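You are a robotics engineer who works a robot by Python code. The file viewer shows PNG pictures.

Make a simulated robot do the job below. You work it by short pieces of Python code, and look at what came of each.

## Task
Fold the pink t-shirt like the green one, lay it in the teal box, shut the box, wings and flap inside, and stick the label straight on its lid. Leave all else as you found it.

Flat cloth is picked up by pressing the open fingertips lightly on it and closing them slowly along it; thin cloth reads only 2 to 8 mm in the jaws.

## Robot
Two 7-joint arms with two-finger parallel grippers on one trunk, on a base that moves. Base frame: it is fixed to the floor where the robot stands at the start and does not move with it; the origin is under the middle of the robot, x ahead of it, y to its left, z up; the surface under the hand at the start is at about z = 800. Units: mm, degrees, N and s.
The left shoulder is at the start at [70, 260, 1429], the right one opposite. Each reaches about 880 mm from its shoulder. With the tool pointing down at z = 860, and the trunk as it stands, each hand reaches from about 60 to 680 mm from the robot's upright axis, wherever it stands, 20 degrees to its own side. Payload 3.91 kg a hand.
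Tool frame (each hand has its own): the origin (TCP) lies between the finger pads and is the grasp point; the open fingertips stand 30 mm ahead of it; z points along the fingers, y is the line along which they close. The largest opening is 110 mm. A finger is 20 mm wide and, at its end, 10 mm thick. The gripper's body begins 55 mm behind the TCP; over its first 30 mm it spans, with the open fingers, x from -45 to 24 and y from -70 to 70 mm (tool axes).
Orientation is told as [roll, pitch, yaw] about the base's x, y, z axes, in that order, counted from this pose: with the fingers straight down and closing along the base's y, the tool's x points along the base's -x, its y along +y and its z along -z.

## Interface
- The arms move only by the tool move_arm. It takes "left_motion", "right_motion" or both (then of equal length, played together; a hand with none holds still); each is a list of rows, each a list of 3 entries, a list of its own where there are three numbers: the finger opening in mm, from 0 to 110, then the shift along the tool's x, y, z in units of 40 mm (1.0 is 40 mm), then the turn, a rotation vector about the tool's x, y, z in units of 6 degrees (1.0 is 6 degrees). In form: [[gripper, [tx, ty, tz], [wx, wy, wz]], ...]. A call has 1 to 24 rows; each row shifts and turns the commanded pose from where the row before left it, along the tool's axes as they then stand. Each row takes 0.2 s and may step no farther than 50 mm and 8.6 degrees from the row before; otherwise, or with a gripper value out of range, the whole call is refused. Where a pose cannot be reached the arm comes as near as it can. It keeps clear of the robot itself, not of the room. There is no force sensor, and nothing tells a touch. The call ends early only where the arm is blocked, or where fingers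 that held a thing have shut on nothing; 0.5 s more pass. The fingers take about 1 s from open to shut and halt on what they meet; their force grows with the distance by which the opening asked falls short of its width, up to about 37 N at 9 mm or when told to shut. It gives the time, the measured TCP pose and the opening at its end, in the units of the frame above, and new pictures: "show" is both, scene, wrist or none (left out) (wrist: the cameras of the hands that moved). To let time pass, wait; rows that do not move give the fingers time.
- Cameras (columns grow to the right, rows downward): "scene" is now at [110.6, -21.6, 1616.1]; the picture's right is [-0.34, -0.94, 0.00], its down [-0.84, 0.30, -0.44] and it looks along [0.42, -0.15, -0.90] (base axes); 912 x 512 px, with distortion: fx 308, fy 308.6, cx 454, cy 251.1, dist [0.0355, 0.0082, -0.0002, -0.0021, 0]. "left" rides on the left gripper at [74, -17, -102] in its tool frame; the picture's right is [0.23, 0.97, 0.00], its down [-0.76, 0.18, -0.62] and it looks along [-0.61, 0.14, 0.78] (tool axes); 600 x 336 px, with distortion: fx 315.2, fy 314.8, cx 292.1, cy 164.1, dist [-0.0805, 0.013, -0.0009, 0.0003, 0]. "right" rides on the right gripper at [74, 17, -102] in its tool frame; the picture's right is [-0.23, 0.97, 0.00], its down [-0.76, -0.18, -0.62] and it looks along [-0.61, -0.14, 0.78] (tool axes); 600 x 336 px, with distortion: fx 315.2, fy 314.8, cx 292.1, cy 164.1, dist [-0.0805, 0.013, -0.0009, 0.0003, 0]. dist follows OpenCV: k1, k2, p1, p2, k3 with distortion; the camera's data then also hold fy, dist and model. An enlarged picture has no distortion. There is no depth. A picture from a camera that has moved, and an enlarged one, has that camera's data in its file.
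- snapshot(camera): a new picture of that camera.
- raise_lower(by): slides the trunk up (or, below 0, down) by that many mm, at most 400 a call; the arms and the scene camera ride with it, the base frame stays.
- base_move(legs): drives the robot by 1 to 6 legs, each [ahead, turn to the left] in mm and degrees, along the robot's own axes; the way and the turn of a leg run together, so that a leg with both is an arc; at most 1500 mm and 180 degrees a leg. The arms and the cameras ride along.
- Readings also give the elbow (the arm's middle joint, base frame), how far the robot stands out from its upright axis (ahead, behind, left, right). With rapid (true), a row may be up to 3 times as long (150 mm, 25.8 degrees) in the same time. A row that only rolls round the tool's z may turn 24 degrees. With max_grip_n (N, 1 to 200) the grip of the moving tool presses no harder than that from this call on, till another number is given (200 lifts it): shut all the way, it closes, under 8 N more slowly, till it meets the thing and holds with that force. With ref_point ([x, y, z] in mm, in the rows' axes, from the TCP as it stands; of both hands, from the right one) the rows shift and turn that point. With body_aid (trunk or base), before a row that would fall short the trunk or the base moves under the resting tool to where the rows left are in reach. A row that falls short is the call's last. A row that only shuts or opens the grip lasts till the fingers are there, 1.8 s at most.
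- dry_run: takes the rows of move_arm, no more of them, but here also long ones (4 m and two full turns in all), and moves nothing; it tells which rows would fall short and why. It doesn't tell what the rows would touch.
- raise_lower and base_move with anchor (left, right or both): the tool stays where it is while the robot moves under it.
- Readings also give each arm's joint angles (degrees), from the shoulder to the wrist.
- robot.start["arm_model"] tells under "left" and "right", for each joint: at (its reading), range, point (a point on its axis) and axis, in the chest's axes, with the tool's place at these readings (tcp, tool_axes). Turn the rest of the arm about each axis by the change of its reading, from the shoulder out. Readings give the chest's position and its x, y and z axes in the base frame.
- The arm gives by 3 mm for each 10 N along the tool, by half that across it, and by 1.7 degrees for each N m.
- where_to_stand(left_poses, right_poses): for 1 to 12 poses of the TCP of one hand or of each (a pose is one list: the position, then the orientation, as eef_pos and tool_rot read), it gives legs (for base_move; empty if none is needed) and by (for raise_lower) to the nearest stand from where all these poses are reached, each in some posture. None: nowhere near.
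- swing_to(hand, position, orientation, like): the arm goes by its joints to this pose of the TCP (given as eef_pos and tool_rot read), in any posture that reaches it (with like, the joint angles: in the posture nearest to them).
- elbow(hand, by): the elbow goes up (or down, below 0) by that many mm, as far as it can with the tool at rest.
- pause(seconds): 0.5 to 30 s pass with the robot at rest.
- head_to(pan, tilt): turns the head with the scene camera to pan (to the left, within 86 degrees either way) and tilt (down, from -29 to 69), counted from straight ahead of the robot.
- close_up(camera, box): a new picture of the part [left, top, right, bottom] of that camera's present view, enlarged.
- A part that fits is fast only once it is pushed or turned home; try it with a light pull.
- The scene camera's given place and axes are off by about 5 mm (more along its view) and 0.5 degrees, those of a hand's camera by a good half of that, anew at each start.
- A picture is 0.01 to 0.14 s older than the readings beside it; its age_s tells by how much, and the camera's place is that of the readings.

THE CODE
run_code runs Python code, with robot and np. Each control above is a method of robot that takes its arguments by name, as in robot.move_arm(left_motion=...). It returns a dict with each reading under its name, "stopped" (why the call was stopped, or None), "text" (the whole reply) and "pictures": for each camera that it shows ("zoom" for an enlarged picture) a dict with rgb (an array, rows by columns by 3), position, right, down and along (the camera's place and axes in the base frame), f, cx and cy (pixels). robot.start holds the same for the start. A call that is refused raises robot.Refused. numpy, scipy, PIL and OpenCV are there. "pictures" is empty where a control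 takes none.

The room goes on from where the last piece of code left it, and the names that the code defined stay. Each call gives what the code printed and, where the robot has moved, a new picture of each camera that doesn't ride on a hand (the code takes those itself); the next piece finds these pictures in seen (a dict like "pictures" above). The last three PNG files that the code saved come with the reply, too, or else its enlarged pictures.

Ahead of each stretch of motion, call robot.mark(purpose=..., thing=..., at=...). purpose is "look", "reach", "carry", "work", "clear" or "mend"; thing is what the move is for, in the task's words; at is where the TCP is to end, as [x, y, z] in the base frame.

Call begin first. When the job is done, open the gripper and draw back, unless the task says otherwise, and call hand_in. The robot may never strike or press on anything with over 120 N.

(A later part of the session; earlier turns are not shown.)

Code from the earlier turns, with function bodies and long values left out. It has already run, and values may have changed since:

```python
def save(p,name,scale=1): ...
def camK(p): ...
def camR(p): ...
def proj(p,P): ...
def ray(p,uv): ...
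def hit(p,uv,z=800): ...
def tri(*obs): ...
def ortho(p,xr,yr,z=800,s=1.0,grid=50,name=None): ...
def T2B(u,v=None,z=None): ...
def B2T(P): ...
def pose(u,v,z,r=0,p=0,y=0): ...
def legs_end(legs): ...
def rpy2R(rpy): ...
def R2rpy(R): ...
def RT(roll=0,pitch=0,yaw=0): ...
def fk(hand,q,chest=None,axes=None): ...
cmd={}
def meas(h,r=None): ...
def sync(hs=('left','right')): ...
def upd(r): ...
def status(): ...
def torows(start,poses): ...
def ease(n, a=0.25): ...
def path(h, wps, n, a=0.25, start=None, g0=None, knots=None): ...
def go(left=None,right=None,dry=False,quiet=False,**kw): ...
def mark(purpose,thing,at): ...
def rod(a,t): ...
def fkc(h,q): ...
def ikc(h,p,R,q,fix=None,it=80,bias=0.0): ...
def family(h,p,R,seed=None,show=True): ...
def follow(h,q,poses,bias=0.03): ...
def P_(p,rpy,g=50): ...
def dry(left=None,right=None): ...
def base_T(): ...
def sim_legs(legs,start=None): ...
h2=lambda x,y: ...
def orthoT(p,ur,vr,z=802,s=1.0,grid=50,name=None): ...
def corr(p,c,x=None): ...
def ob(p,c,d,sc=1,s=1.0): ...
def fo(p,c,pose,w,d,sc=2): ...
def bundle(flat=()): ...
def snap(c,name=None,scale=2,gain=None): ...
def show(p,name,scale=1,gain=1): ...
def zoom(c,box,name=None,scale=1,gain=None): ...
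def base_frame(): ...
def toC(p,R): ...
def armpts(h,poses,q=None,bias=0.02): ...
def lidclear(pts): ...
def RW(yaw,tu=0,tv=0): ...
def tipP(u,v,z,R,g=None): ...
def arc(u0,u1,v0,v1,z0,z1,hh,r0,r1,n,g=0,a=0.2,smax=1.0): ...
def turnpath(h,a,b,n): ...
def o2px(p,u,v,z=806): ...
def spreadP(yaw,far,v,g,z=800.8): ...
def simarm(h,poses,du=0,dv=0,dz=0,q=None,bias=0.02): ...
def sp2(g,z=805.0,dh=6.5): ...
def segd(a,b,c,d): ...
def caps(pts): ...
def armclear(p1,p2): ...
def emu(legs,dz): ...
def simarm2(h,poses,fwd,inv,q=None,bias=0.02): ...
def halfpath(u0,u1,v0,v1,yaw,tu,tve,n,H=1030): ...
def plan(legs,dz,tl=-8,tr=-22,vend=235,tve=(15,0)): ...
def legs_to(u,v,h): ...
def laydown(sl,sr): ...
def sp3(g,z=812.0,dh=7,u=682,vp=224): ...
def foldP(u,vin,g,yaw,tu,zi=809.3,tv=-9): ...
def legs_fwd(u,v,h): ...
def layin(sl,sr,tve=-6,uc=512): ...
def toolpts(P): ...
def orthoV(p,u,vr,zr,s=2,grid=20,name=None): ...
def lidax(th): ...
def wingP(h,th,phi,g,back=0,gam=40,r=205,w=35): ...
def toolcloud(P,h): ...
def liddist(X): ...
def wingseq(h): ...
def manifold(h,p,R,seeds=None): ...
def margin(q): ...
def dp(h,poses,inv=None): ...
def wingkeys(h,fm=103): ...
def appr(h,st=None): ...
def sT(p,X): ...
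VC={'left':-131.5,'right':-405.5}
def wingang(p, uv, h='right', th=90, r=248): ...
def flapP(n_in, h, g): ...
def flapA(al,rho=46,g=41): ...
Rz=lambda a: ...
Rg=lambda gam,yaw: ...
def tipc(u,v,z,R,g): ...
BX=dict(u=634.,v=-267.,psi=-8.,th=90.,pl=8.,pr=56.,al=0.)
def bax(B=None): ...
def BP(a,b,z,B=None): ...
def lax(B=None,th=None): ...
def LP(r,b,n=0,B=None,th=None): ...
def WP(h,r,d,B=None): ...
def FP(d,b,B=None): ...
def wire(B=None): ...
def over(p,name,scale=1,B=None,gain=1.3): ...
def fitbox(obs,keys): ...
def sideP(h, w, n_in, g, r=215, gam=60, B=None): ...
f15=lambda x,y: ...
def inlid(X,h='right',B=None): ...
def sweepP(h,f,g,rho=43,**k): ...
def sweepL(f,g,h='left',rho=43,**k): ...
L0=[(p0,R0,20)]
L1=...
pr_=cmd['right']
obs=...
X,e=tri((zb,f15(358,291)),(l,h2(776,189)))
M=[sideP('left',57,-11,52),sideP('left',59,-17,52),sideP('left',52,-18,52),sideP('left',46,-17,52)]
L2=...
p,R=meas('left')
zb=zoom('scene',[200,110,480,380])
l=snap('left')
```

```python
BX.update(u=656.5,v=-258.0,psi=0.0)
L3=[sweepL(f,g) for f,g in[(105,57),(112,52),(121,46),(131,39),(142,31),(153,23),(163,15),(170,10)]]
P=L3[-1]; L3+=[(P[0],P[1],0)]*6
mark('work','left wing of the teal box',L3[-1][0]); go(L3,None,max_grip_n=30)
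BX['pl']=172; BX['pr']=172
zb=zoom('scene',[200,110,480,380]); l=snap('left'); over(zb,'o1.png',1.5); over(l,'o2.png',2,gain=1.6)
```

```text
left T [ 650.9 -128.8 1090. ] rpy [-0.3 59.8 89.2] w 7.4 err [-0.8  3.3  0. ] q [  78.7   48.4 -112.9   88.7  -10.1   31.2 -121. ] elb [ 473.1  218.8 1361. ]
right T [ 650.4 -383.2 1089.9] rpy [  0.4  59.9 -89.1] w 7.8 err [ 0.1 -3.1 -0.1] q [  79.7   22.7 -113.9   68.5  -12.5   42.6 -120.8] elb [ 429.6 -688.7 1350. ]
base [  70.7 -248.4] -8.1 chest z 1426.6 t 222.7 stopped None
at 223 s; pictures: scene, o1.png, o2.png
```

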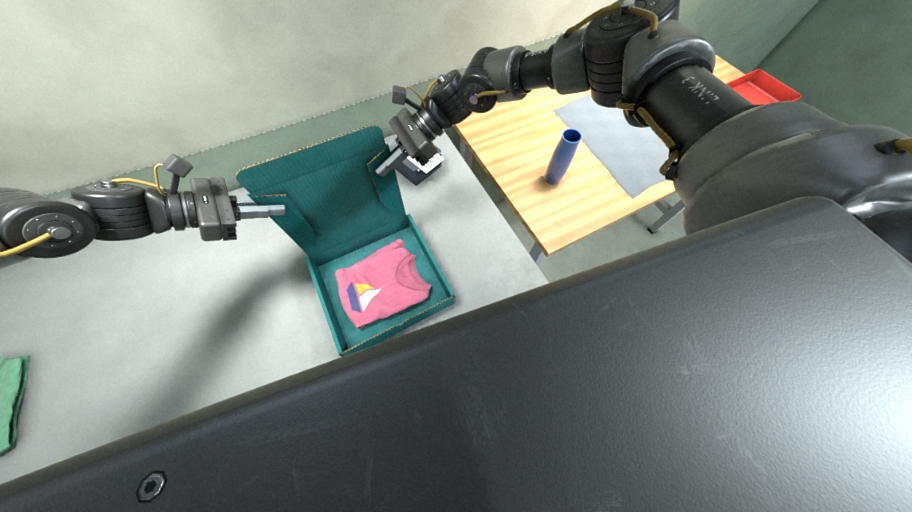

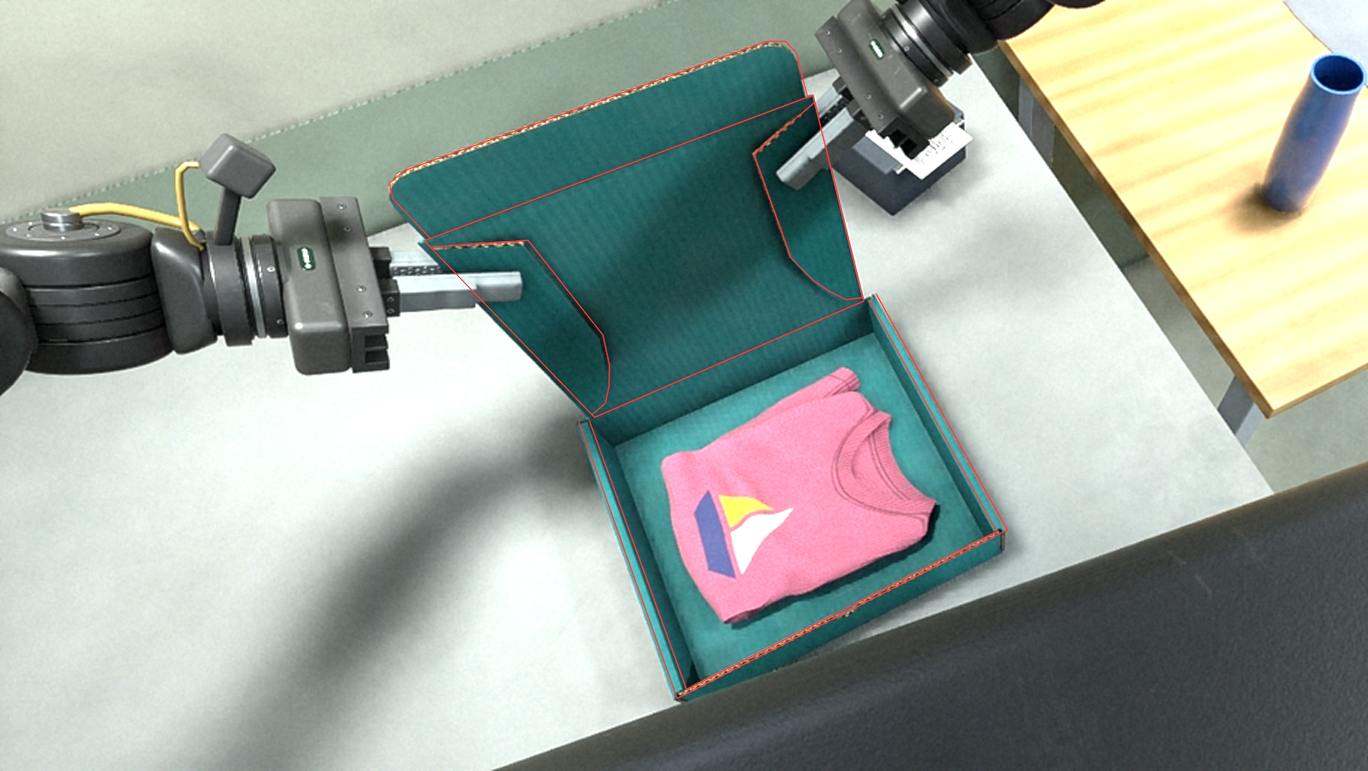

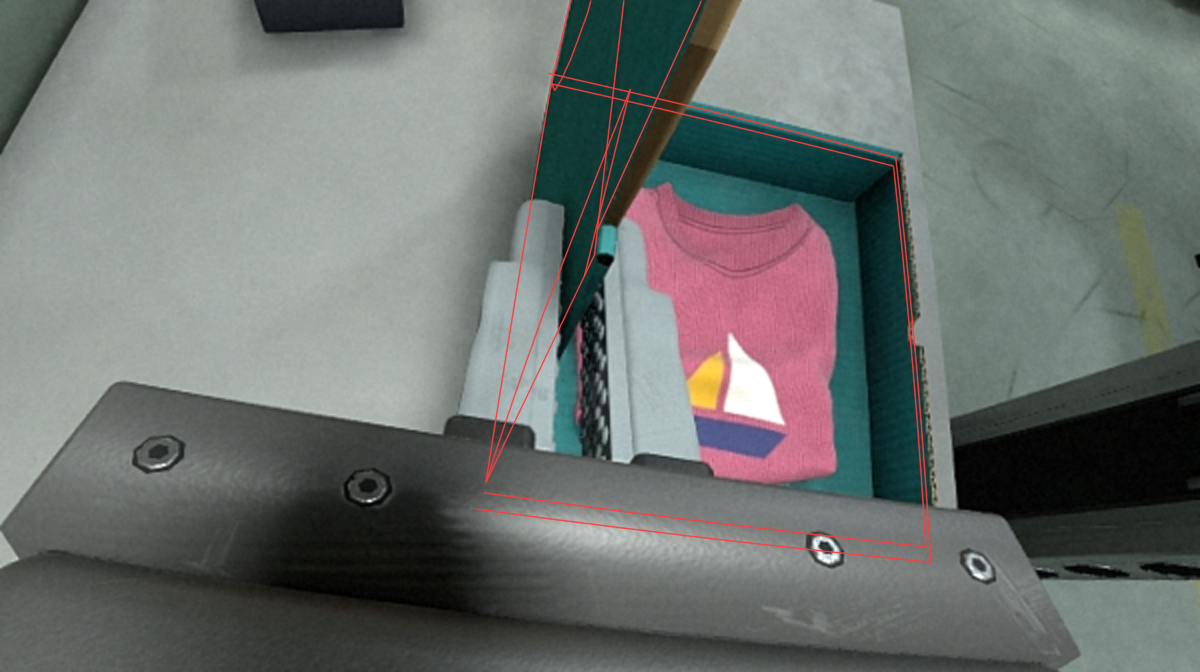

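```python
def vR(th,beta,gam,B=None):
    o,bu,bv=bax(B); er,en=lax(B,th); b=np.radians(beta); t=-np.cos(b)*er+np.sin(b)*en; c=np.radians(gam)
    z=np.cos(c)*t+np.sin(c)*bv; x=-np.sin(c)*t+np.cos(c)*bv
    return np.array([x,np.cross(z,x),z]).T,t,np.sin(b)*er+np.cos(b)*en
def vP(th,al,g,gam,b=-60,rho=30,beta=37,gap=0,gc=None,B=None):
    # near finger touches the flap's outer face; g = true opening, gc = opening asked
    R,t,c=vR(th,beta,gam,B); er,en=lax(B,th); a=np.radians(al); f=np.cos(a)*er+np.sin(a)*en; no=np.sin(a)*er-np.cos(a)*en
    lead=-10*R[:,0]
    ext=max((-no)@(k*c+dz*R[:,2]) for k,dz in[(0,0),(6,0),(10,-5),(17,-22)])
    X=LP(274,b,1.5,B,th)+rho*f+(3+ext+gap)*no
    return (X-lead-g/2*c-30*R[:,2],R,g if gc is None else gc)
def fP(th,g,gam,beta,b=-60,rf=244,press=0,B=None):
    # far finger's inner leading corner on the lid's outer face
    R,t,c=vR(th,beta,gam,B); X=LP(rf,b,-1.5+press,B,th)
    return (X+10*R[:,0]+g/2*c-30*R[:,2],R,g)
for gam in(25,40,55,70):
    seq=[sweepP('right',75,62),sideP('right',45,30,55,r=300,gam=gam),vP(90,0,50,gam,gap=8)]+[vP(90,a,50,gam) for a in(30,60,90)]+[vP(t,106,41,gam) for t in(90,80,70,60,50,40,30,24,18,13,9)]+[fP(4,41,gam,60),fP(0,41,gam,80)]
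    r=robot.dry_run(right_motion=torows(cmd['right'],seq)); print(gam,r['text'][:600],'\n')
print(np.linalg.norm(vP(50,106,41,40)[0]-fP(50,41,40,37)[0]))
```

```text
25 right hand would fall short: row 3, 4, 5, 6, 7, 16, 17, 18 (row 3: joint 3 at its end (1 is at the shoulder); short by 51.0 mm and 12.0 degrees; another posture of the arm reaches the last pose; with body_aid the robot looks for a place from which the rows are in reach) 

40 right hand would fall short: row 3, 16, 17, 18 (row 3: the arm is stretched; short by 24.0 mm and 6.0 degrees; another posture of the arm reaches the last pose; with body_aid the robot looks for a place from which the rows are in reach) 

55 right hand would fall short: row 3, 16, 17 (row 3: the arm is stretched; short by 5.0 mm and 1.0 degrees; another posture of the arm reaches the last pose; with body_aid the robot looks for a place from which the rows are in reach) 

70 every row is in reach 

0.09928555059329218
at 223 s; pictures: scene
```

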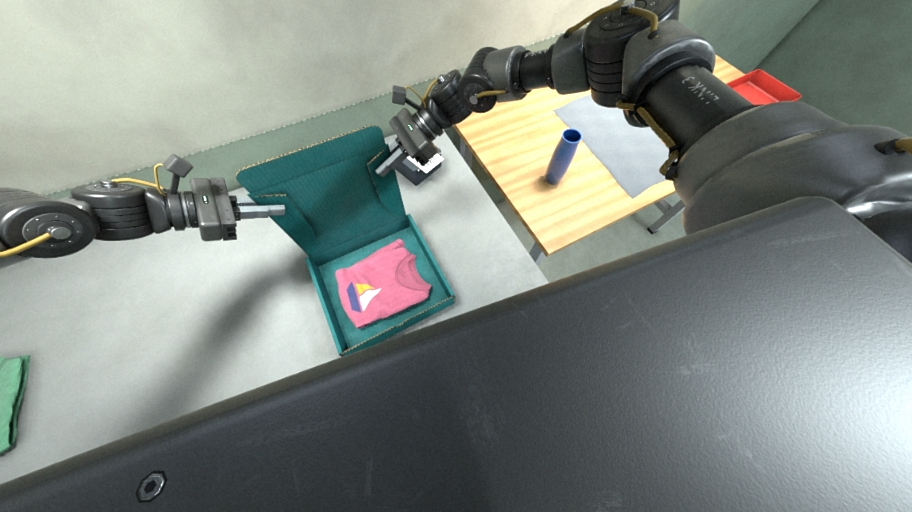

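```python
out=sweepL(70,62)
for nm,P in [('side45 g100',tipc(722,-300,832,sideP('left',0,0,0,gam=45)[1],100)),('side30 g0',tipc(674,-310,832,sideP('left',0,0,0,gam=30)[1],0)),
             ('yaw180 tv25',tipc(671,-305,835,RW(180,0,25),50)),('yaw180 tv10',tipc(671,-305,835,RW(180,0,10),50)),('yaw135 tv20',tipc(675,-305,835,RW(135,-5,20),0))]:
    seq=path('left',[out,tipc(700,-130,960,P[1],P[2]),P],16)
    r=robot.dry_run(left_motion=torows(cmd['left'],seq)); print(nm,r['text'][:300],'\n')
```

```text
side45 g100 left hand would fall short: row 14, 15, 16 (row 14: the arm is stretched; short by 28.0 mm and 0.0 degrees; the last pose is in reach with the trunk moved by -150.0 mm; with body_aid the robot looks for a place from which the rows are in reach) 

side30 g0 every row is in reach 

yaw180 tv25 every row is in reach 

yaw180 tv10 every row is in reach 

yaw135 tv20 every row is in reach
at 223 s; pictures: scene
```

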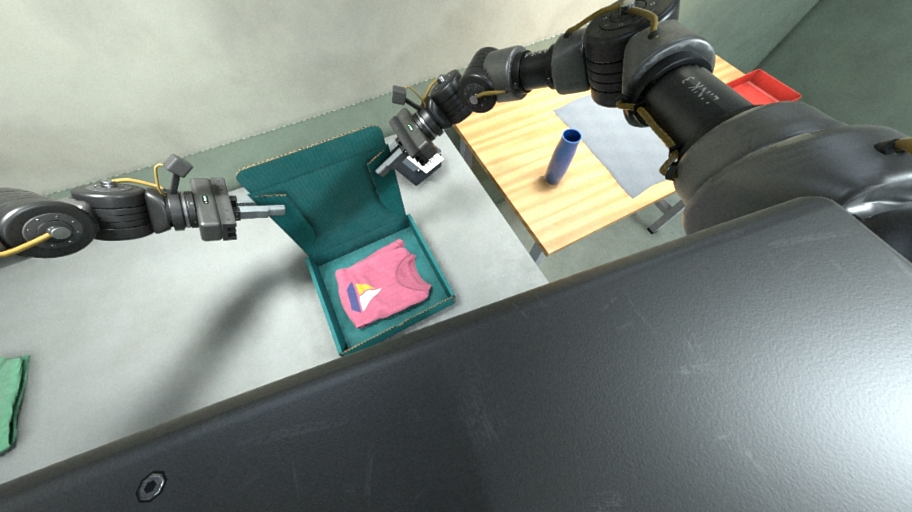

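```python
from scipy.spatial import cKDTree
def boxcloud(B=None,parts='lwfb',st=4):
    B=B or BX; P=[]
    if 'l' in parts: P+=[LP(r,b,0,B) for r in np.arange(0,275,st) for b in np.linspace(-137,137,int(274/st))]
    if 'f' in parts: P+=[FP(d,b,B) for d in np.linspace(0,57,15) for b in np.linspace(-133,133,int(266/st))]
    if 'w' in parts: P+=[WP(h,r,d,B) for h in VC for d in np.linspace(0,55,14) for r in np.arange(np.interp(d,[0,17,30,43,55],[6,18,43,75,120]),268-d*.33,st)]
    if 'b' in parts:
        for z in np.linspace(800,859,13):
            P+=[BP(a,b,z,B) for a in(3,-276) for b in np.linspace(-151.5,151.5,70)]+[BP(a,b,z,B) for a in np.linspace(-276,3,65) for b in(151.5,-151.5,142.5,-142.5)]
    return cKDTree(np.array(P))
def fingcloud(P):
    p,R,g=P; pts=[(x,s*(g/2+y),z) for s in(1,-1) for x in(-10,0,10) for z,ys in[(30,(0,6)),(25,(0,10)),(15,(0,10)),(8,(0,17)),(-5,(0,17)),(-20,(0,17)),(-35,(0,17)),(-50,(0,17))] for y in ys]
    return np.array(pts)@R.T+p
def bodycloud(P,h):
    p,R=P[:2]; cy=-17 if h=='left' else 17
    G=lambda xs,ys,zs:[(x,y,z) for x in xs for y in ys for z in zs]
    pts=G((-24,0,24),np.linspace(-70,70,15),(-55,-70,-85,-100))+G((-45,-35),(-22,0,22),(-55,-70,-85,-105))+G((58,75,92),(cy-17,cy,cy+17),(-88,-104,-120))+G((40,),(cy/2,),(-125,))
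    return np.array(pts)@R.T+p
def clr(P,h,T): return round(T.query(bodycloud(P,h))[0].min()),round(T.query(fingcloud(P))[0].min())
GAM=66; BB=-70
RA=[sweepP('right',f,g) for f,g in[(170,10),(163,17),(152,26),(140,35),(127,45),(113,54),(99,60),(86,60),(74,58)]]
RB=path('right',[sideP('right',36,25,54,r=250,gam=62),vP(90,0,50,GAM,b=-165,gap=14),vP(90,0,50,GAM,b=-115,gap=13),vP(90,0,50,GAM,b=BB,gap=7)],15,a=.12,start=RA[-1][:2],g0=58)
RC=[vP(90,a,50,GAM,b=BB) for a in(0,8,18,30,43,56,69,81,92,100,105)]+[vP(90,107,g,GAM,b=BB,gc=gc) for g,gc in[(47,46),(44,42),(41,38),(41,38)]]
T0=boxcloud(dict(BX,pr=88,al=0))
print([clr(P,'right',T0) for P in RB])
print([clr(P,'right',boxcloud(dict(BX,pr=88,al=a)))for P,a in zip(RC[:11],(0,8,18,30,43,56,69,81,92,100,105))])
RE=[vP(t,107,41,GAM,b=BB,gc=38) for t in(75,60,45,30,20,14,9)]
print([clr(P,'right',boxcloud(dict(BX,pl=88,pr=88,al=107,th=t),'b')) for P,t in zip(RE,(75,60,45,30,20,14,9))])
RFin=[fP(t,41,GAM,be,b=BB) for t,be in[(8,48),(6,60),(3,72),(0,82)]]
print([clr(P,'right',boxcloud(BX,'b')) for P in RFin])
d=go(None,RA+RB+RC,dry=True)
r=robot.dry_run(right_motion=torows(cmd['right'],[RA[-1],RB[6],RB[-1],RC[5],RC[-1]]+RE+RFin)); print(r['text'])
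```

```text
[(90, 20), (107, 33), (109, 36), (109, 37), (108, 37), (108, 37), (109, 37), (111, 38), (112, 39), (113, 39), (103, 30), (78, 18), (55, 15), (33, 12), (24, 10)]
[(21, 4), (22, 3), (24, 3), (26, 3), (29, 3), (26, 4), (23, 4), (21, 4), (18, 4), (17, 4), (17, 4)]
[(238, 242), (215, 224), (171, 178), (110, 109), (66, 61), (38, 32), (17, 8)]
[(18, 11), (18, 12), (16, 9), (11, 9)]
DRY {'right': (np.float64(27.9), np.float64(4.7))} every row is in reach
right hand would fall short: row 12 (row 12: joint 3, 7 at its end (1 is at the shoulder); short by 6.0 mm and 2.0 degrees; another posture of the arm reaches the last pose; with body_aid the robot looks for a place from which the rows are in reach)
at 223 s; pictures: scene
```

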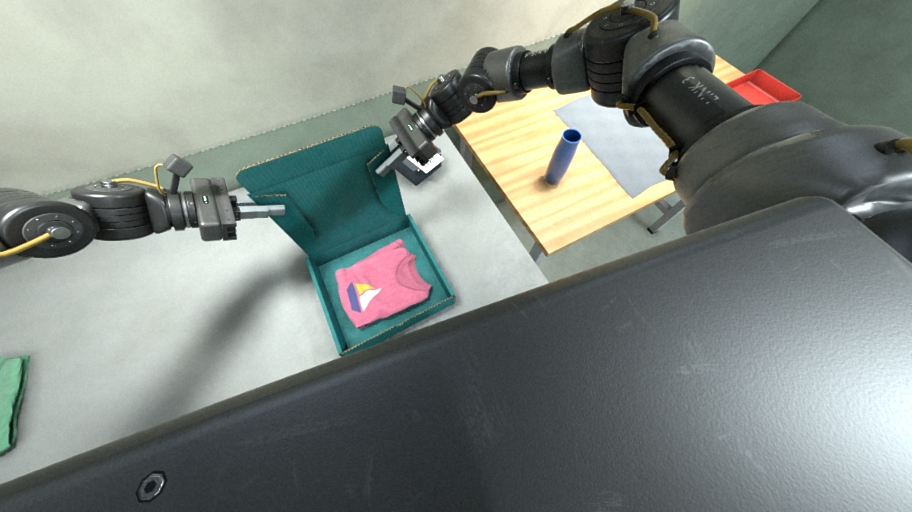

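```python
GAM=70
RB=path('right',[sideP('right',34,28,54,r=245,gam=63),vP(90,0,50,GAM,b=-160,gap=13),vP(90,0,50,GAM,b=-115,gap=12),vP(90,0,50,GAM,b=BB,gap=7)],14,a=.12,start=RA[-1][:2],g0=58)
RC=[vP(90,a,50,GAM,b=BB) for a in(0,8,18,30,43,56,69,81,92,100,105)]+[vP(90,107,g,GAM,b=BB,gc=gc) for g,gc in[(47,46),(44,42),(41,38),(41,38)]]
RE=[vP(t,107,41,GAM,b=BB,gc=38) for t in(75,60,45,30,20,14,9)]
RFin=[fP(t,41,GAM,be,b=BB) for t,be in[(8,48),(6,60),(3,72),(0,82)]]
print([clr(P,'right',T0) for P in RB])
print([clr(P,'right',boxcloud(dict(BX,pr=88,al=a)))for P,a in zip(RC[:11],(0,8,18,30,43,56,69,81,92,100,105))])
print([clr(P,'right',boxcloud(BX,'b')) for P in RE[-2:]+RFin])
r=robot.dry_run(right_motion=torows(cmd['right'],[RA[-1],RB[6],RB[-1],RC[5],RC[-1]]+RE+RFin)); print(r['text'])
if 'every row' in r['text']:
    mark('clear','right wing of the teal box',RA[-1][0]); go(None,RA,quiet=True); rA=snap('right')
    mark('reach','flap of the teal box',RB[-1][0]); go(None,RB)
    BX['pr']=88
    zb=zoom('scene',[200,100,480,380]); r_=snap('right'); over(zb,'o1.png',1.5); over(rA,'o2.png',2,gain=1.5); over(r_,'o3.png',2,gain=1.5)
```

```text
[(92, 21), (107, 33), (108, 33), (108, 35), (107, 35), (107, 34), (108, 34), (109, 36), (110, 36), (106, 32), (82, 18), (57, 14), (33, 12), (23, 10)]
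[(22, 3), (22, 3), (23, 3), (24, 3), (26, 3), (24, 4), (22, 4), (19, 4), (18, 4), (18, 4), (18, 4)]
[(33, 32), (13, 8), (14, 11), (13, 12), (12, 9), (9, 9)]
every row is in reach
left T [ 651.7 -131.6 1090.4] rpy [-0.2 59.7 90. ] w 7.0 err [-0.   0.5  0.4] q [  78.4   48.3 -112.6   88.9  -10.    30.2 -120.5] elb [ 474.3  218.  1361. ]
right T [ 705.7 -353.  1164.8] rpy [ -65.4   48.6 -148.6] w 51.4 err [-0.2 -0.2  0.1] q [  77.1    6.1 -111.4   31.1   -1.9   80.2  -74.1] elb [ 460.4 -583.5 1332. ]
base [  70.7 -248.4] -8.1 chest z 1427.6 t 228.3 stopped None
at 228 s; pictures: scene, o1.png, o2.png, o3.png
```

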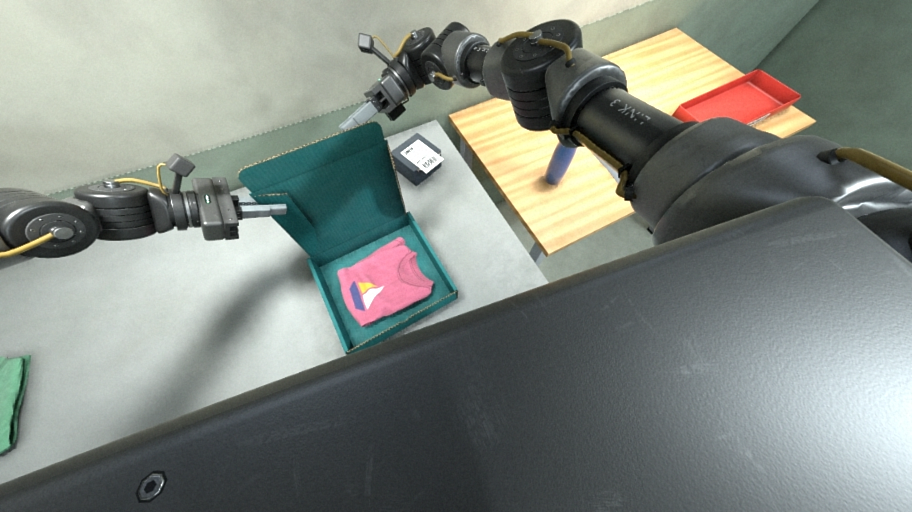

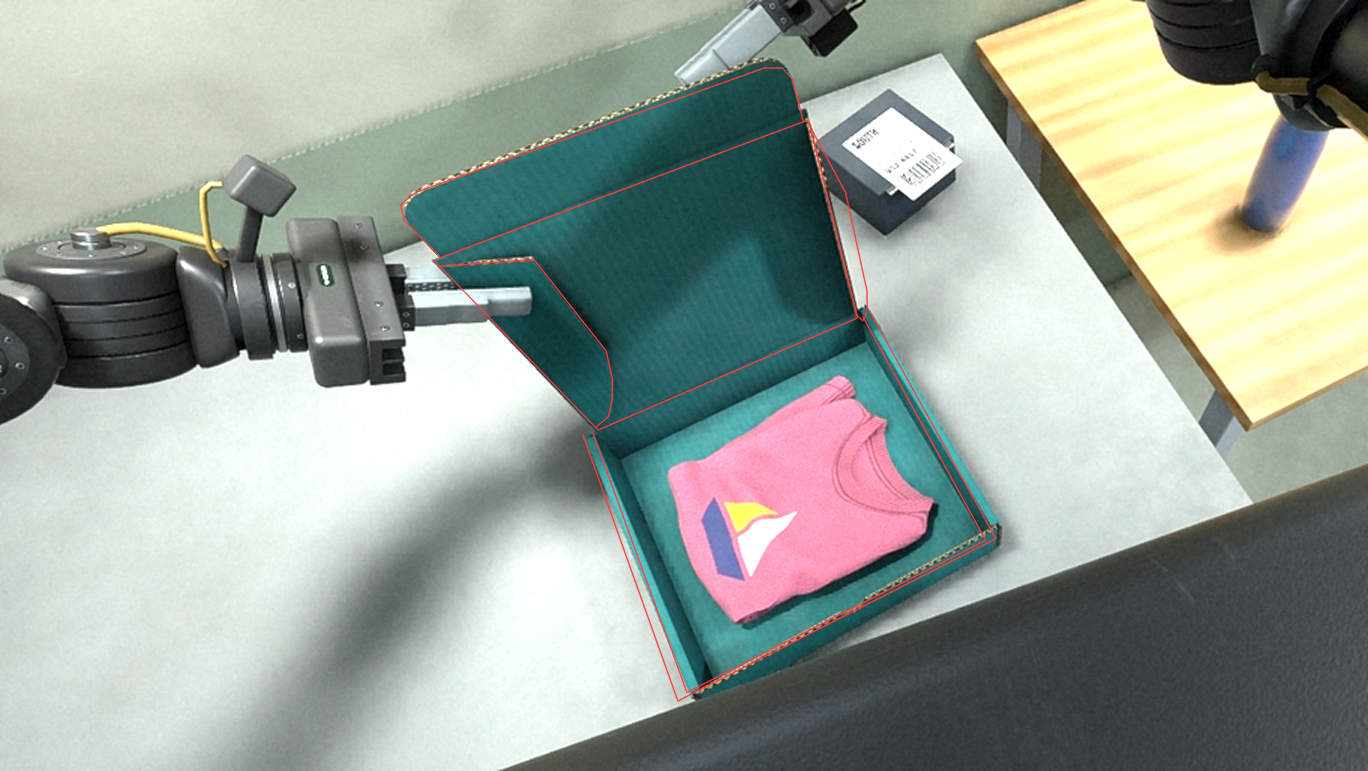

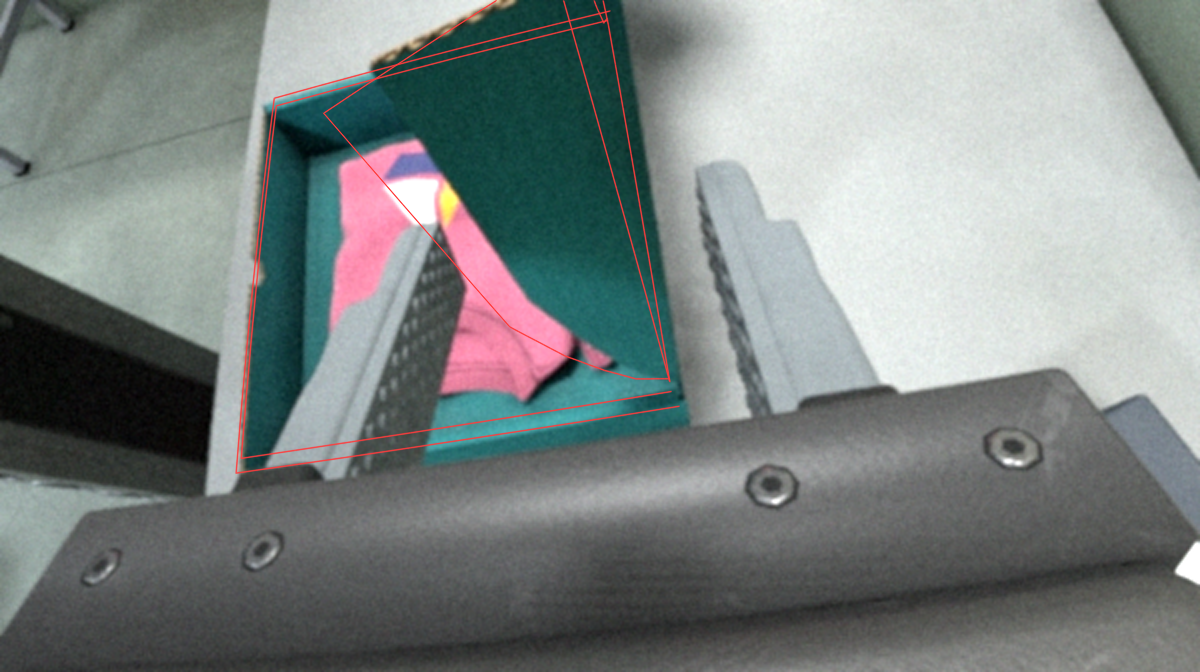

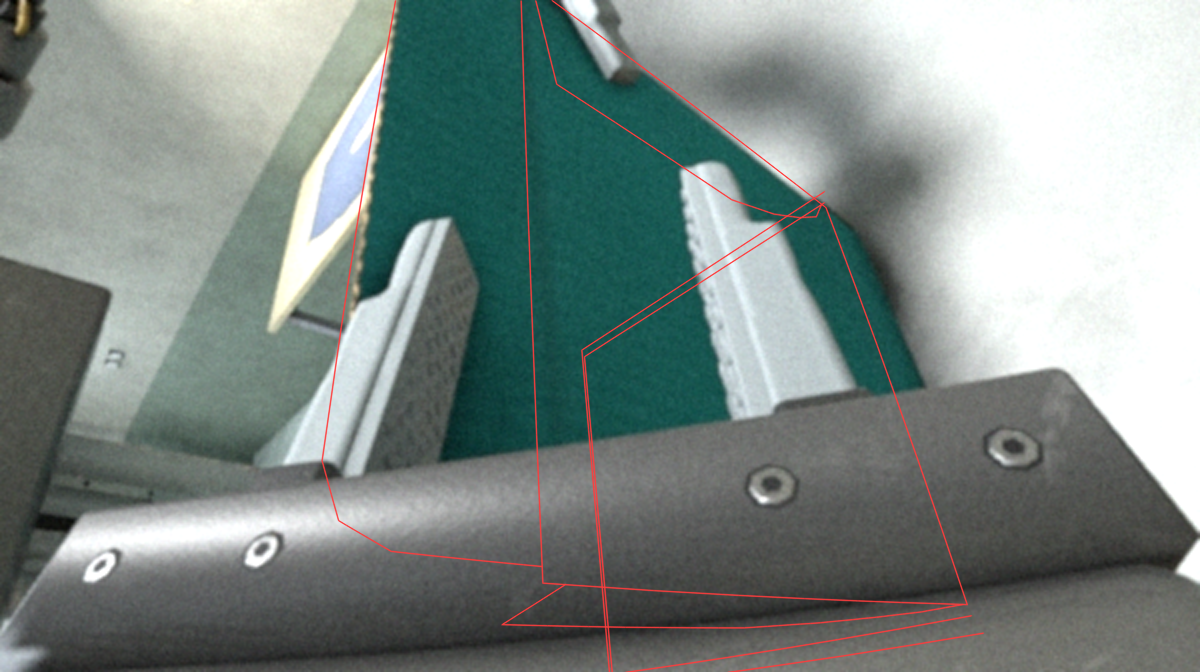

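```python
obs=[(zb,f15(692,694),lambda B:BP(-276,151.5,859,B)),(zb,f15(1000,524),lambda B:BP(-276,-151.5,859,B)),(zb,f15(587,434),lambda B:BP(1,151.5,859,B)),(zb,f15(866,308),lambda B:BP(1,-151.5,859,B)),
 (zb,f15(825,186),lambda B:WP('right',249,55,B)),(zb,f15(435,260),lambda B:LP(274,138,0,B)),(zb,f15(805,112),lambda B:LP(274,-138,0,B)),(rA,h2(374,68),lambda B:WP('right',249,55,B))]
fitbox(obs,['u','v','psi','th','pr'])
RC=[vP(90,a,50,GAM,b=BB) for a in(0,8,18,30,43,56,69,81,92,100,105)]+[vP(90,107,g,GAM,b=BB,gc=gc) for g,gc in[(47,46),(44,42),(41,38),(41,38)]]
d=go(None,RC,dry=True)
if 'every row' in d['text']:
    mark('work','flap of the teal box',RC[-1][0]); go(None,RC,max_grip_n=200)
    BX['al']=107
    zb=zoom('scene',[200,100,480,380]); r_=snap('right'); l=snap('left'); over(zb,'o1.png',1.5); over(r_,'o2.png',2,gain=1.5); over(l,'o3.png',2,gain=1.6)
```

```text
{'u': 660.5, 'v': -259.4, 'psi': 2.0, 'th': 90.0, 'pl': 172, 'pr': 102.5, 'al': 0.0} [1.6 0.9 2.6 3.7 1.4 0.7 1.8 1.4]
DRY {'right': (np.float64(8.4), np.float64(2.0))} every row is in reach
left T [ 648.2 -132.  1088.6] rpy [-1.2 59.5 86.9] w 9.2 err [-3.5  0.1 -1.4] q [  78.8   47.8 -113.3   88.3  -10.5   31.8 -122.2] elb [ 475.8  215.3 1362. ]
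right T [ 663.6 -356.4 1133.2] rpy [ -66.2   48.8 -147.9] w 38.1 err [ 2.7 -2.1  1.7] q [  76.3   13.2 -113.2   47.4   -0.1   71.7  -76.6] elb [ 447.4 -630.  1327. ]
base [  70.7 -248.4] -8.1 chest z 1427.6 t 231.4 stopped None
at 231 s; pictures: scene, o1.png, o2.png, o3.png
```

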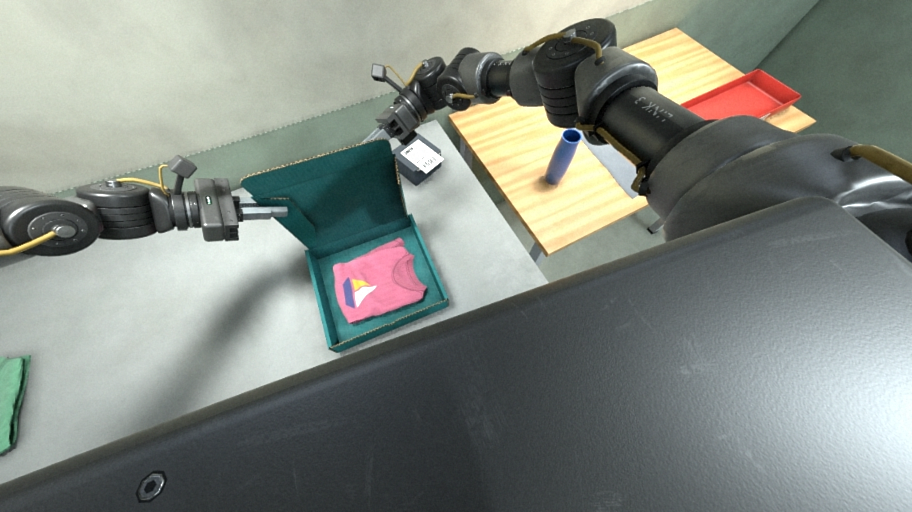

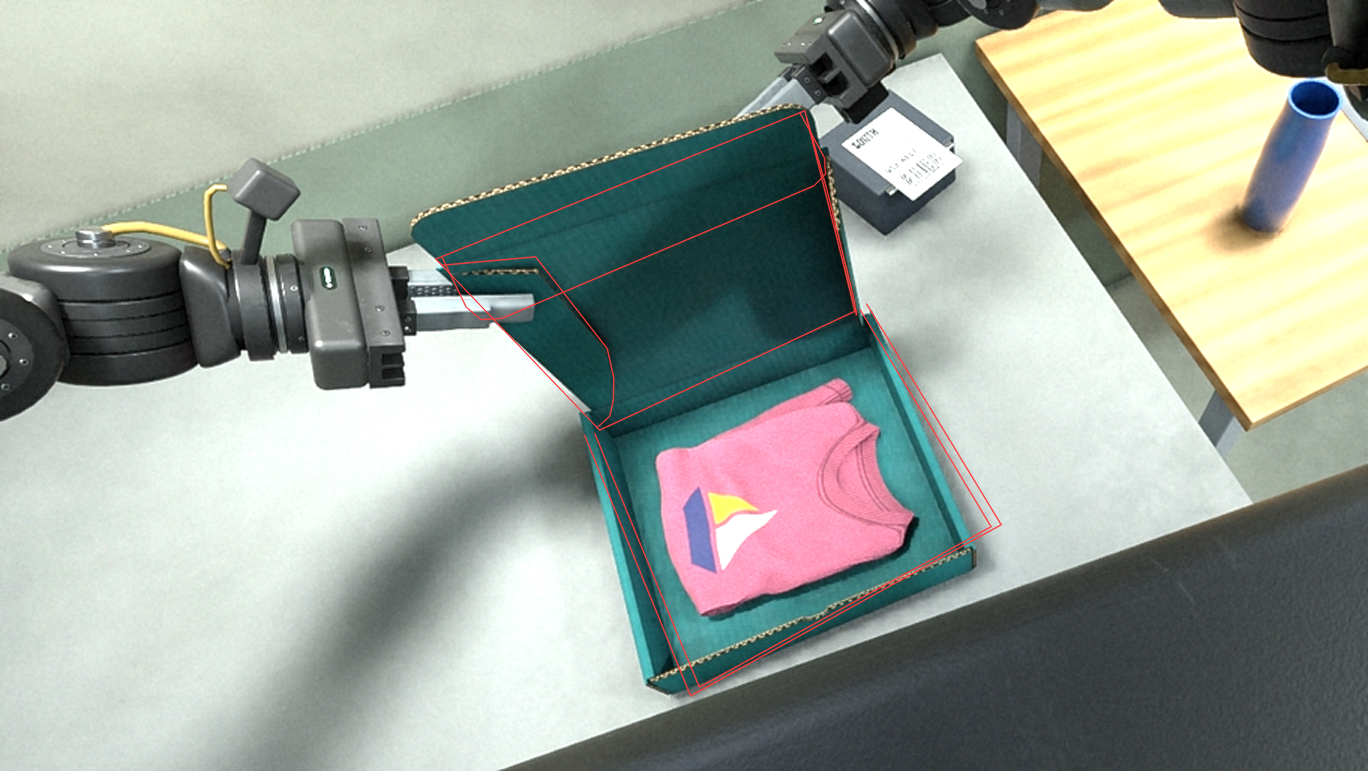

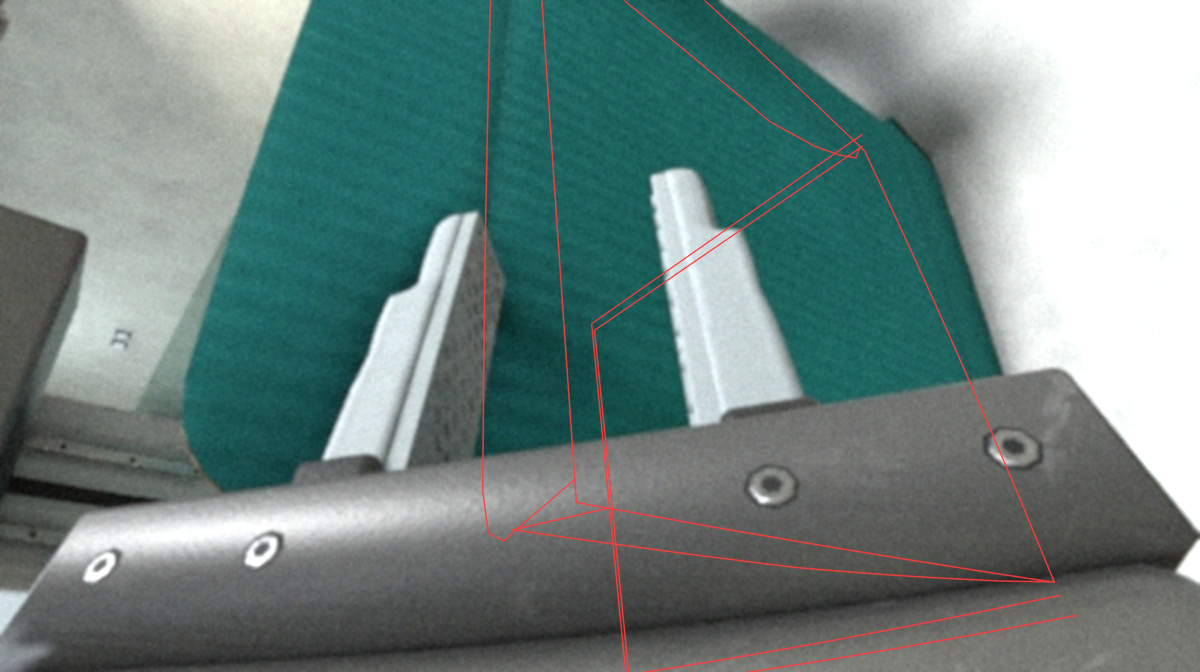

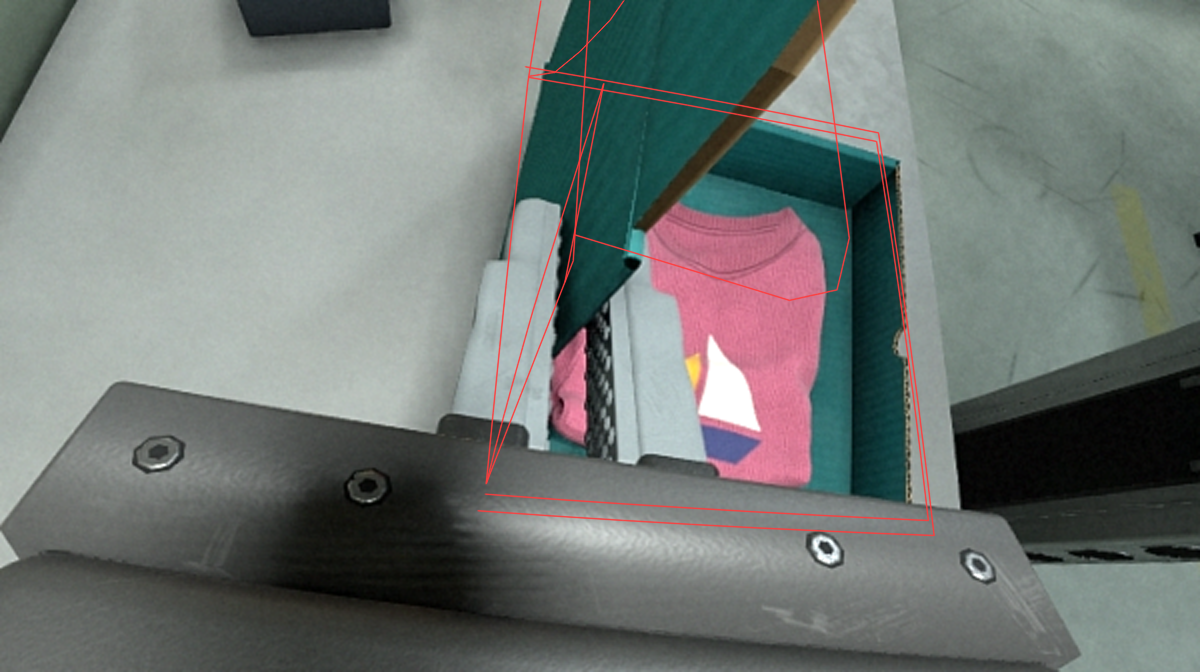

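```python
BX['al']=0
def gP(th,al,g,gam=45,b=-70,rho=22,back=0,B=None):
    R,t,c=vR(th,-al,gam,B); a=np.radians(al); er,en=lax(B,th); no=np.sin(a)*er-np.cos(a)*en
    X=LP(274,b,1.5,B,th)-rho*t+1.5*no
    return (X-(30+back)*R[:,2],R,g)
for gam in(30,45):
    seq=[vP(90,0,50,GAM,b=BB,gap=10),gP(90,0,40,gam,rho=80),gP(90,0,20,gam)]+[gP(90,a,0,gam) for a in range(10,121,10)]
    r=robot.dry_run(right_motion=torows(cmd['right'],seq)); print(gam,r['text'][:400])
    print([clr(gP(90,a,3,gam),'right',boxcloud(dict(BX,al=a),'lw')) for a in(0,30,60,90,110,120)])
MY=np.diag([1,-1,1.])
def mirror(P,B=None):
    o,bu,bv=bax(B); M=np.eye(3)-2*np.outer(bv,bv); return (o+M@(P[0]-o),M@P[1]@MY,P[2])
for gam in(62,70,80):
    seq=[sweepL(75,60),mirror(vP(90,107,60,gam,b=-140,gap=10))]+[mirror(vP(t,107,41,gam,b=-70)) for t in(90,75,60,45,30,20,14,9)]+[mirror(fP(t,41,gam,be,b=-70)) for t,be in[(8,48),(6,60),(3,72),(0,82)]]
    r=robot.dry_run(left_motion=torows(cmd['left'],seq),right_motion=torows(cmd['right'],[tipc(720,-480,1100,Rg(45,0),40)]*len(seq))); print('L',gam,r['text'][:500])
```

```text
30 right hand would fall short: row 1, 11, 12, 13, 14, 15 (row 1: the arm is stretched; short by 6.0 mm and 0.0 degrees; another posture of the arm reaches the last pose; with body_aid the robot looks for a place from which the rows are in reach)
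[(76, 19), (77, 20), (52, 19), (32, 19), (9, 16), (6, 13)]
45 right hand would fall short: row 1, 11, 12, 13, 14, 15 (row 1: the arm is stretched; short by 6.0 mm and 0.0 degrees; another posture of the arm reaches the last pose; with body_aid the robot looks for a place from which the rows are in reach)
[(58, 17), (58, 17), (40, 17), (26, 13), (5, 3), (2, 2)]
L 62 left hand would fall short: row 8, 9, 10, 11 (row 8: joint 3, 7 at its end (1 is at the shoulder); short by 11.0 mm and 3.0 degrees; another posture of the arm reaches the last pose; with body_aid the robot looks for a place from which the rows are in reach)
L 70 left hand would fall short: row 9, 10 (row 9: joint 3, 7 at its end (1 is at the shoulder); short by 19.0 mm and 4.0 degrees; another posture of the arm reaches the last pose; with body_aid the robot looks for a place from which the rows are in reach)
L 80 every row is in reach
at 231 s; pictures: scene
```

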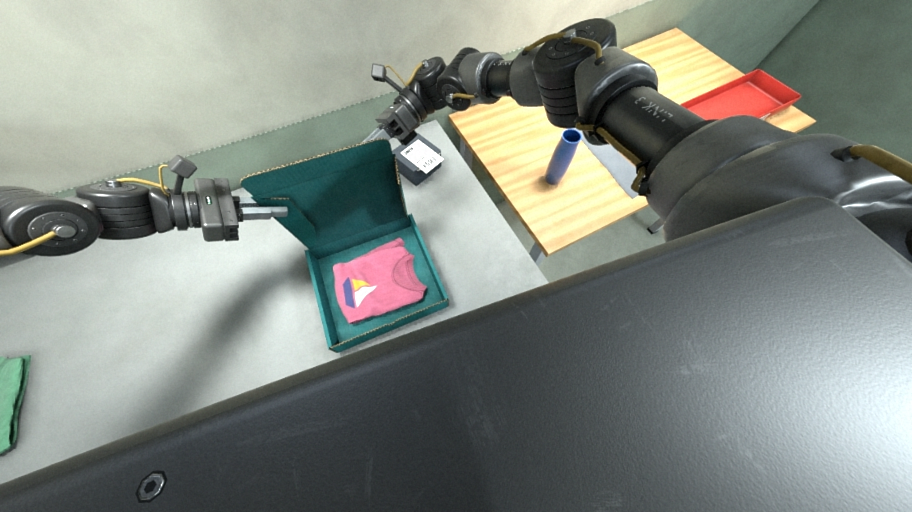

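```python
FL=np.diag([-1.,-1,1])
def flip(P): return (P[0],P[1]@FL,P[2])
for fl in(0,1):
  for gam in(0,15,30,45,60):
    f=flip if fl else (lambda P:P)
    pre=path('right',[tipc(700,-380,1215,f(gP(90,0,0,gam))[1],40)],8)
    seq=pre+[f(gP(90,0,20,gam))]+[f(gP(90,a,0,gam)) for a in range(10,121,10)]
    r=robot.dry_run(right_motion=torows(cmd['right'],seq)); print(fl,gam,r['text'][:170])
    o=armpts('right',seq); print('    ',o[8][0].round(),o[-4][0].round(),o[-2][0].round(),[clr(f(gP(90,a,3,gam)),'right',boxcloud(dict(BX,al=a),'lw')) for a in(110,)])
print([j['range'] for j in robot.start['arm_model']['right']['joints']] if 'joints' in robot.start['arm_model']['right'] else robot.start['arm_model']['right'])
```

```text
0 0 right hand would fall short: row 17, 18, 19, 20, 21 (row 17: joint 2, 5 at its end (1 is at the shoulder); short by 11.0 mm and 12.0 degrees; another posture of the arm r
     [ 111.  -14. -137.   65.  -47.   39. -105.] [  69.    2. -110.   99.  -80. -114.  -83.] [  79.  -13. -147.   89.  -32. -115.  -94.] [(40, 20)]
0 15 right hand would fall short: row 17, 18, 19, 20, 21 (row 17: joint 3, 7 at its end (1 is at the shoulder); short by 9.0 mm and 10.0 degrees; another posture of the arm re
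     [ 111.   -3. -136.   73.  -31.   37. -100.] [  63.    6. -147.   66.   84.  -31. -172.] [  38.   -9. -147.    2.   84.  -77. -172.] [(19, 18)]
0 30 right hand would fall short: row 17, 18, 19, 20, 21 (row 17: joint 3, 7 at its end (1 is at the shoulder); short by 9.0 mm and 12.0 degrees; another posture of the arm re
     [ 106.    7. -132.   76.  -22.   36. -102.] [  91.   13. -147.  105.   45.  -46. -172.] [  37.  -10. -115.    2.   84.   14. -172.] [(9, 16)]
0 45 right hand would fall short: row 17, 18, 19, 20, 21 (row 17: joint 3, 7 at its end (1 is at the shoulder); short by 8.0 mm and 10.0 degrees; another posture of the arm re
     [ 100.   14. -128.   76.  -12.   38. -104.] [  81.   18. -147.   87.   58.   -8. -172.] [  58.    6. -147.   37.   84.    2. -172.] [(5, 3)]
0 60 right hand would fall short: row 17, 18, 19, 20, 21 (row 17: joint 3, 7 at its end (1 is at the shoulder); short by 3.0 mm and 4.0 degrees; another posture of the arm rea
     [  91.   20. -123.   72.   -1.   44. -105.] [  78.   18. -147.   75.   64.   11. -172.] [  62.    9. -147.   41.   84.   15. -172.] [(8, 2)]
1 0 right hand would fall short: row 17, 18, 19, 20, 21 (row 17: joint 2, 5 at its end (1 is at the shoulder); short by 11.0 mm and 12.0 degrees; another posture of the arm r
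     [  99.  -11. -107.   50.  -81.   18.   51.] [  68.    2. -108.   98.  -82. -115.   97.] [  79.  -13. -147.   89.  -32. -115.   86.] [(40, 20)]
1 15 every row is in reach
     [ 95.   1. -97.  61. -74.  17.  52.] [  58.   16. -122.  102.   80.  -42.  -57.] [  45.   13. -113.   83.   81.  -14.  -56.] [(19, 18)]
1 30 every row is in reach
     [ 89.  10. -90.  66. -67.  20.  49.] [ 45.  29. -93. 105.  38. -21. -48.] [ 39.  23. -92.  89.  50.   4. -57.] [(9, 16)]
1 45 every row is in reach
     [ 82.  16. -82.  66. -62.  25.  44.] [ 43.  33. -80. 101.  15.  -3. -41.] [ 38.  28. -81.  88.  27.  17. -56.] [(5, 3)]
1 60 every row is in reach
     [ 73.  19. -73.  63. -60.  32.  36.] [ 45.  33. -71.  92.  -4.  16. -39.] [ 42.  29. -73.  83.   5.  30. -57.] [(8, 2)]
{'at': [69.49, 38.21, -96.7, 92.84, -71.0, -16.94, 142.74], 'range': [[-66.0, 170.0], [-23.0, 147.0], [-147.0, 147.0], [2.0, 144.0], [-84.0, 84.0], [-115.0, 115.0], [-172.0, 172.0]], 'point': [[69.7, -187.6, 0.1], [69.7, -260.0, 0.1], [153.3, -330.2, -31.1], [364.8, -469.9, -114.1], [503.9, -299.8, -195.1], [486.0, -286.1, -269.3], [486.0, -286.1, -324.3]], 'axis': [[0.0, -1.0, 0.0001], [-0.3502, -0.0001, -0.9367], [0.736, -0.6185, -0.2751], [0.4154, 0.0918, 0.905], [0.7616, -0.5791, -0.2909], [0.6056, 0.7958, 0.001], [0.001, 0.0005, -1.0]], 'slides': [False, False, False, False, False, False, False], 'tcp': [486.2, -286.0, -459.3], 'tool_axes': [[-1.0, 0.0002, -0.001], [0.0002, 1.0, 0.0005], [0.001, 0.0005, -1.0]]}
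at 231 s; pictures: scene
```

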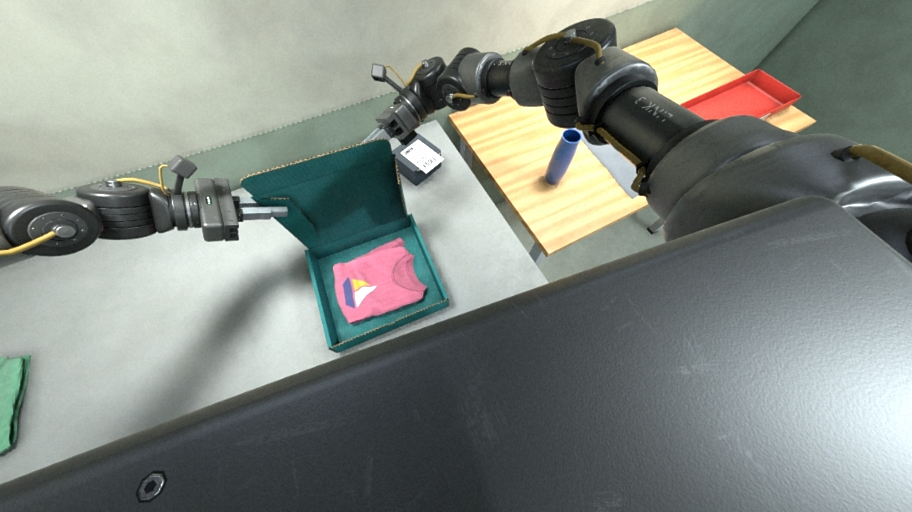

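```python
AL=111; RHO=34
def vgeo(al=AL,rho=RHO):
    a=np.radians(al); r=274+rho*np.cos(a)+3*np.sin(a); n=1.5+rho*np.sin(a)-3*np.cos(a); be=(180-al)/2; g=(n+1.5)/np.cos(np.radians(be)); return be,g,r-g*np.sin(np.radians(be))
BE,GV,RFAR=vgeo(); print(BE,GV,RFAR)
for gam in(40,50,60,70):
    pre=path('right',[tipc(700,-380,1215,flip(gP(90,0,0,22))[1],40)],6)
    A=[flip(gP(90,a,0,22)) for a in(0,40,80,115)]+[flip(gP(90,60,40,35,rho=70))]
    V_=[flip(vP(90,a,55,gam,rho=RHO,beta=BE)) for a in(55,80)]+[flip(vP(t,AL,GV,gam,rho=RHO,beta=BE)) for t in(90,70,50,35,22,14,9.5)]+[flip(fP(t,GV,gam,be,b=-60,rf=RFAR)) for t,be in[(8,48),(6,60),(3,72),(0,82)]]
    seq=pre+A+V_
    r=robot.dry_run(right_motion=torows(cmd['right'],seq)); print(gam,r['text'][:200])
    o=armpts('right',seq); print('    ',o[11][0].round(),o[-5][0].round(),o[-5][2].round()[[3,5]].tolist())
    print('    ',[clr(P,'right',boxcloud(BX,'b')) for P in V_[-5:]],[clr(P,'right',boxcloud(dict(BX,al=a),'lwf')) for P,a in zip(V_[:3],(55,80,AL))], B2T(bodycloud(V_[-5],'right'))[:,2].min().round(),B2T(bodycloud(V_[-1],'right'))[:,2].min().round())
```

```text
34.5 43.46038124262071 239.99999999999997
40 every row is in reach
     [  86.  -11. -138.   19.  -28.   94.   83.] [  34.   34. -110.  106.   26.  -23.  -21.] [[244.0, -733.0, 1149.0], [290.0, -466.0, 1007.0]]
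     [(57, 6), (64, 9), (66, 10), (61, 7), (54, 7)] [(58, 2), (44, 3), (29, 2)] 874.0 891.0
50 every row is in reach
     [  86.   -2. -125.   32.  -29.   83.   82.] [  36.   36. -110.  101.   20.   -7.  -17.] [[247.0, -743.0, 1159.0], [310.0, -494.0, 989.0]]
     [(45, 6), (52, 9), (54, 10), (49, 7), (42, 7)] [(46, 2), (32, 3), (17, 2)] 866.0 867.0
60 every row is in reach
     [  83.    6. -115.   41.  -25.   75.   85.] [  38.   36. -112.   94.   18.    9.  -12.] [[259.0, -742.0, 1165.0], [332.0, -516.0, 968.0]]
     [(31, 5), (39, 9), (41, 10), (36, 7), (28, 7)] [(33, 2), (20, 3), (6, 2)] 853.0 842.0
70 every row is in reach
     [  78.   12. -107.   48.  -17.   70.   90.] [  40.   33. -114.   85.   18.   25.   -8.] [[272.0, -731.0, 1165.0], [357.0, -533.0, 944.0]]
     [(17, 5), (24, 9), (26, 10), (21, 7), (14, 7)] [(21, 2), (10, 3), (8, 2)] 836.0 817.0
at 231 s; pictures: scene
```

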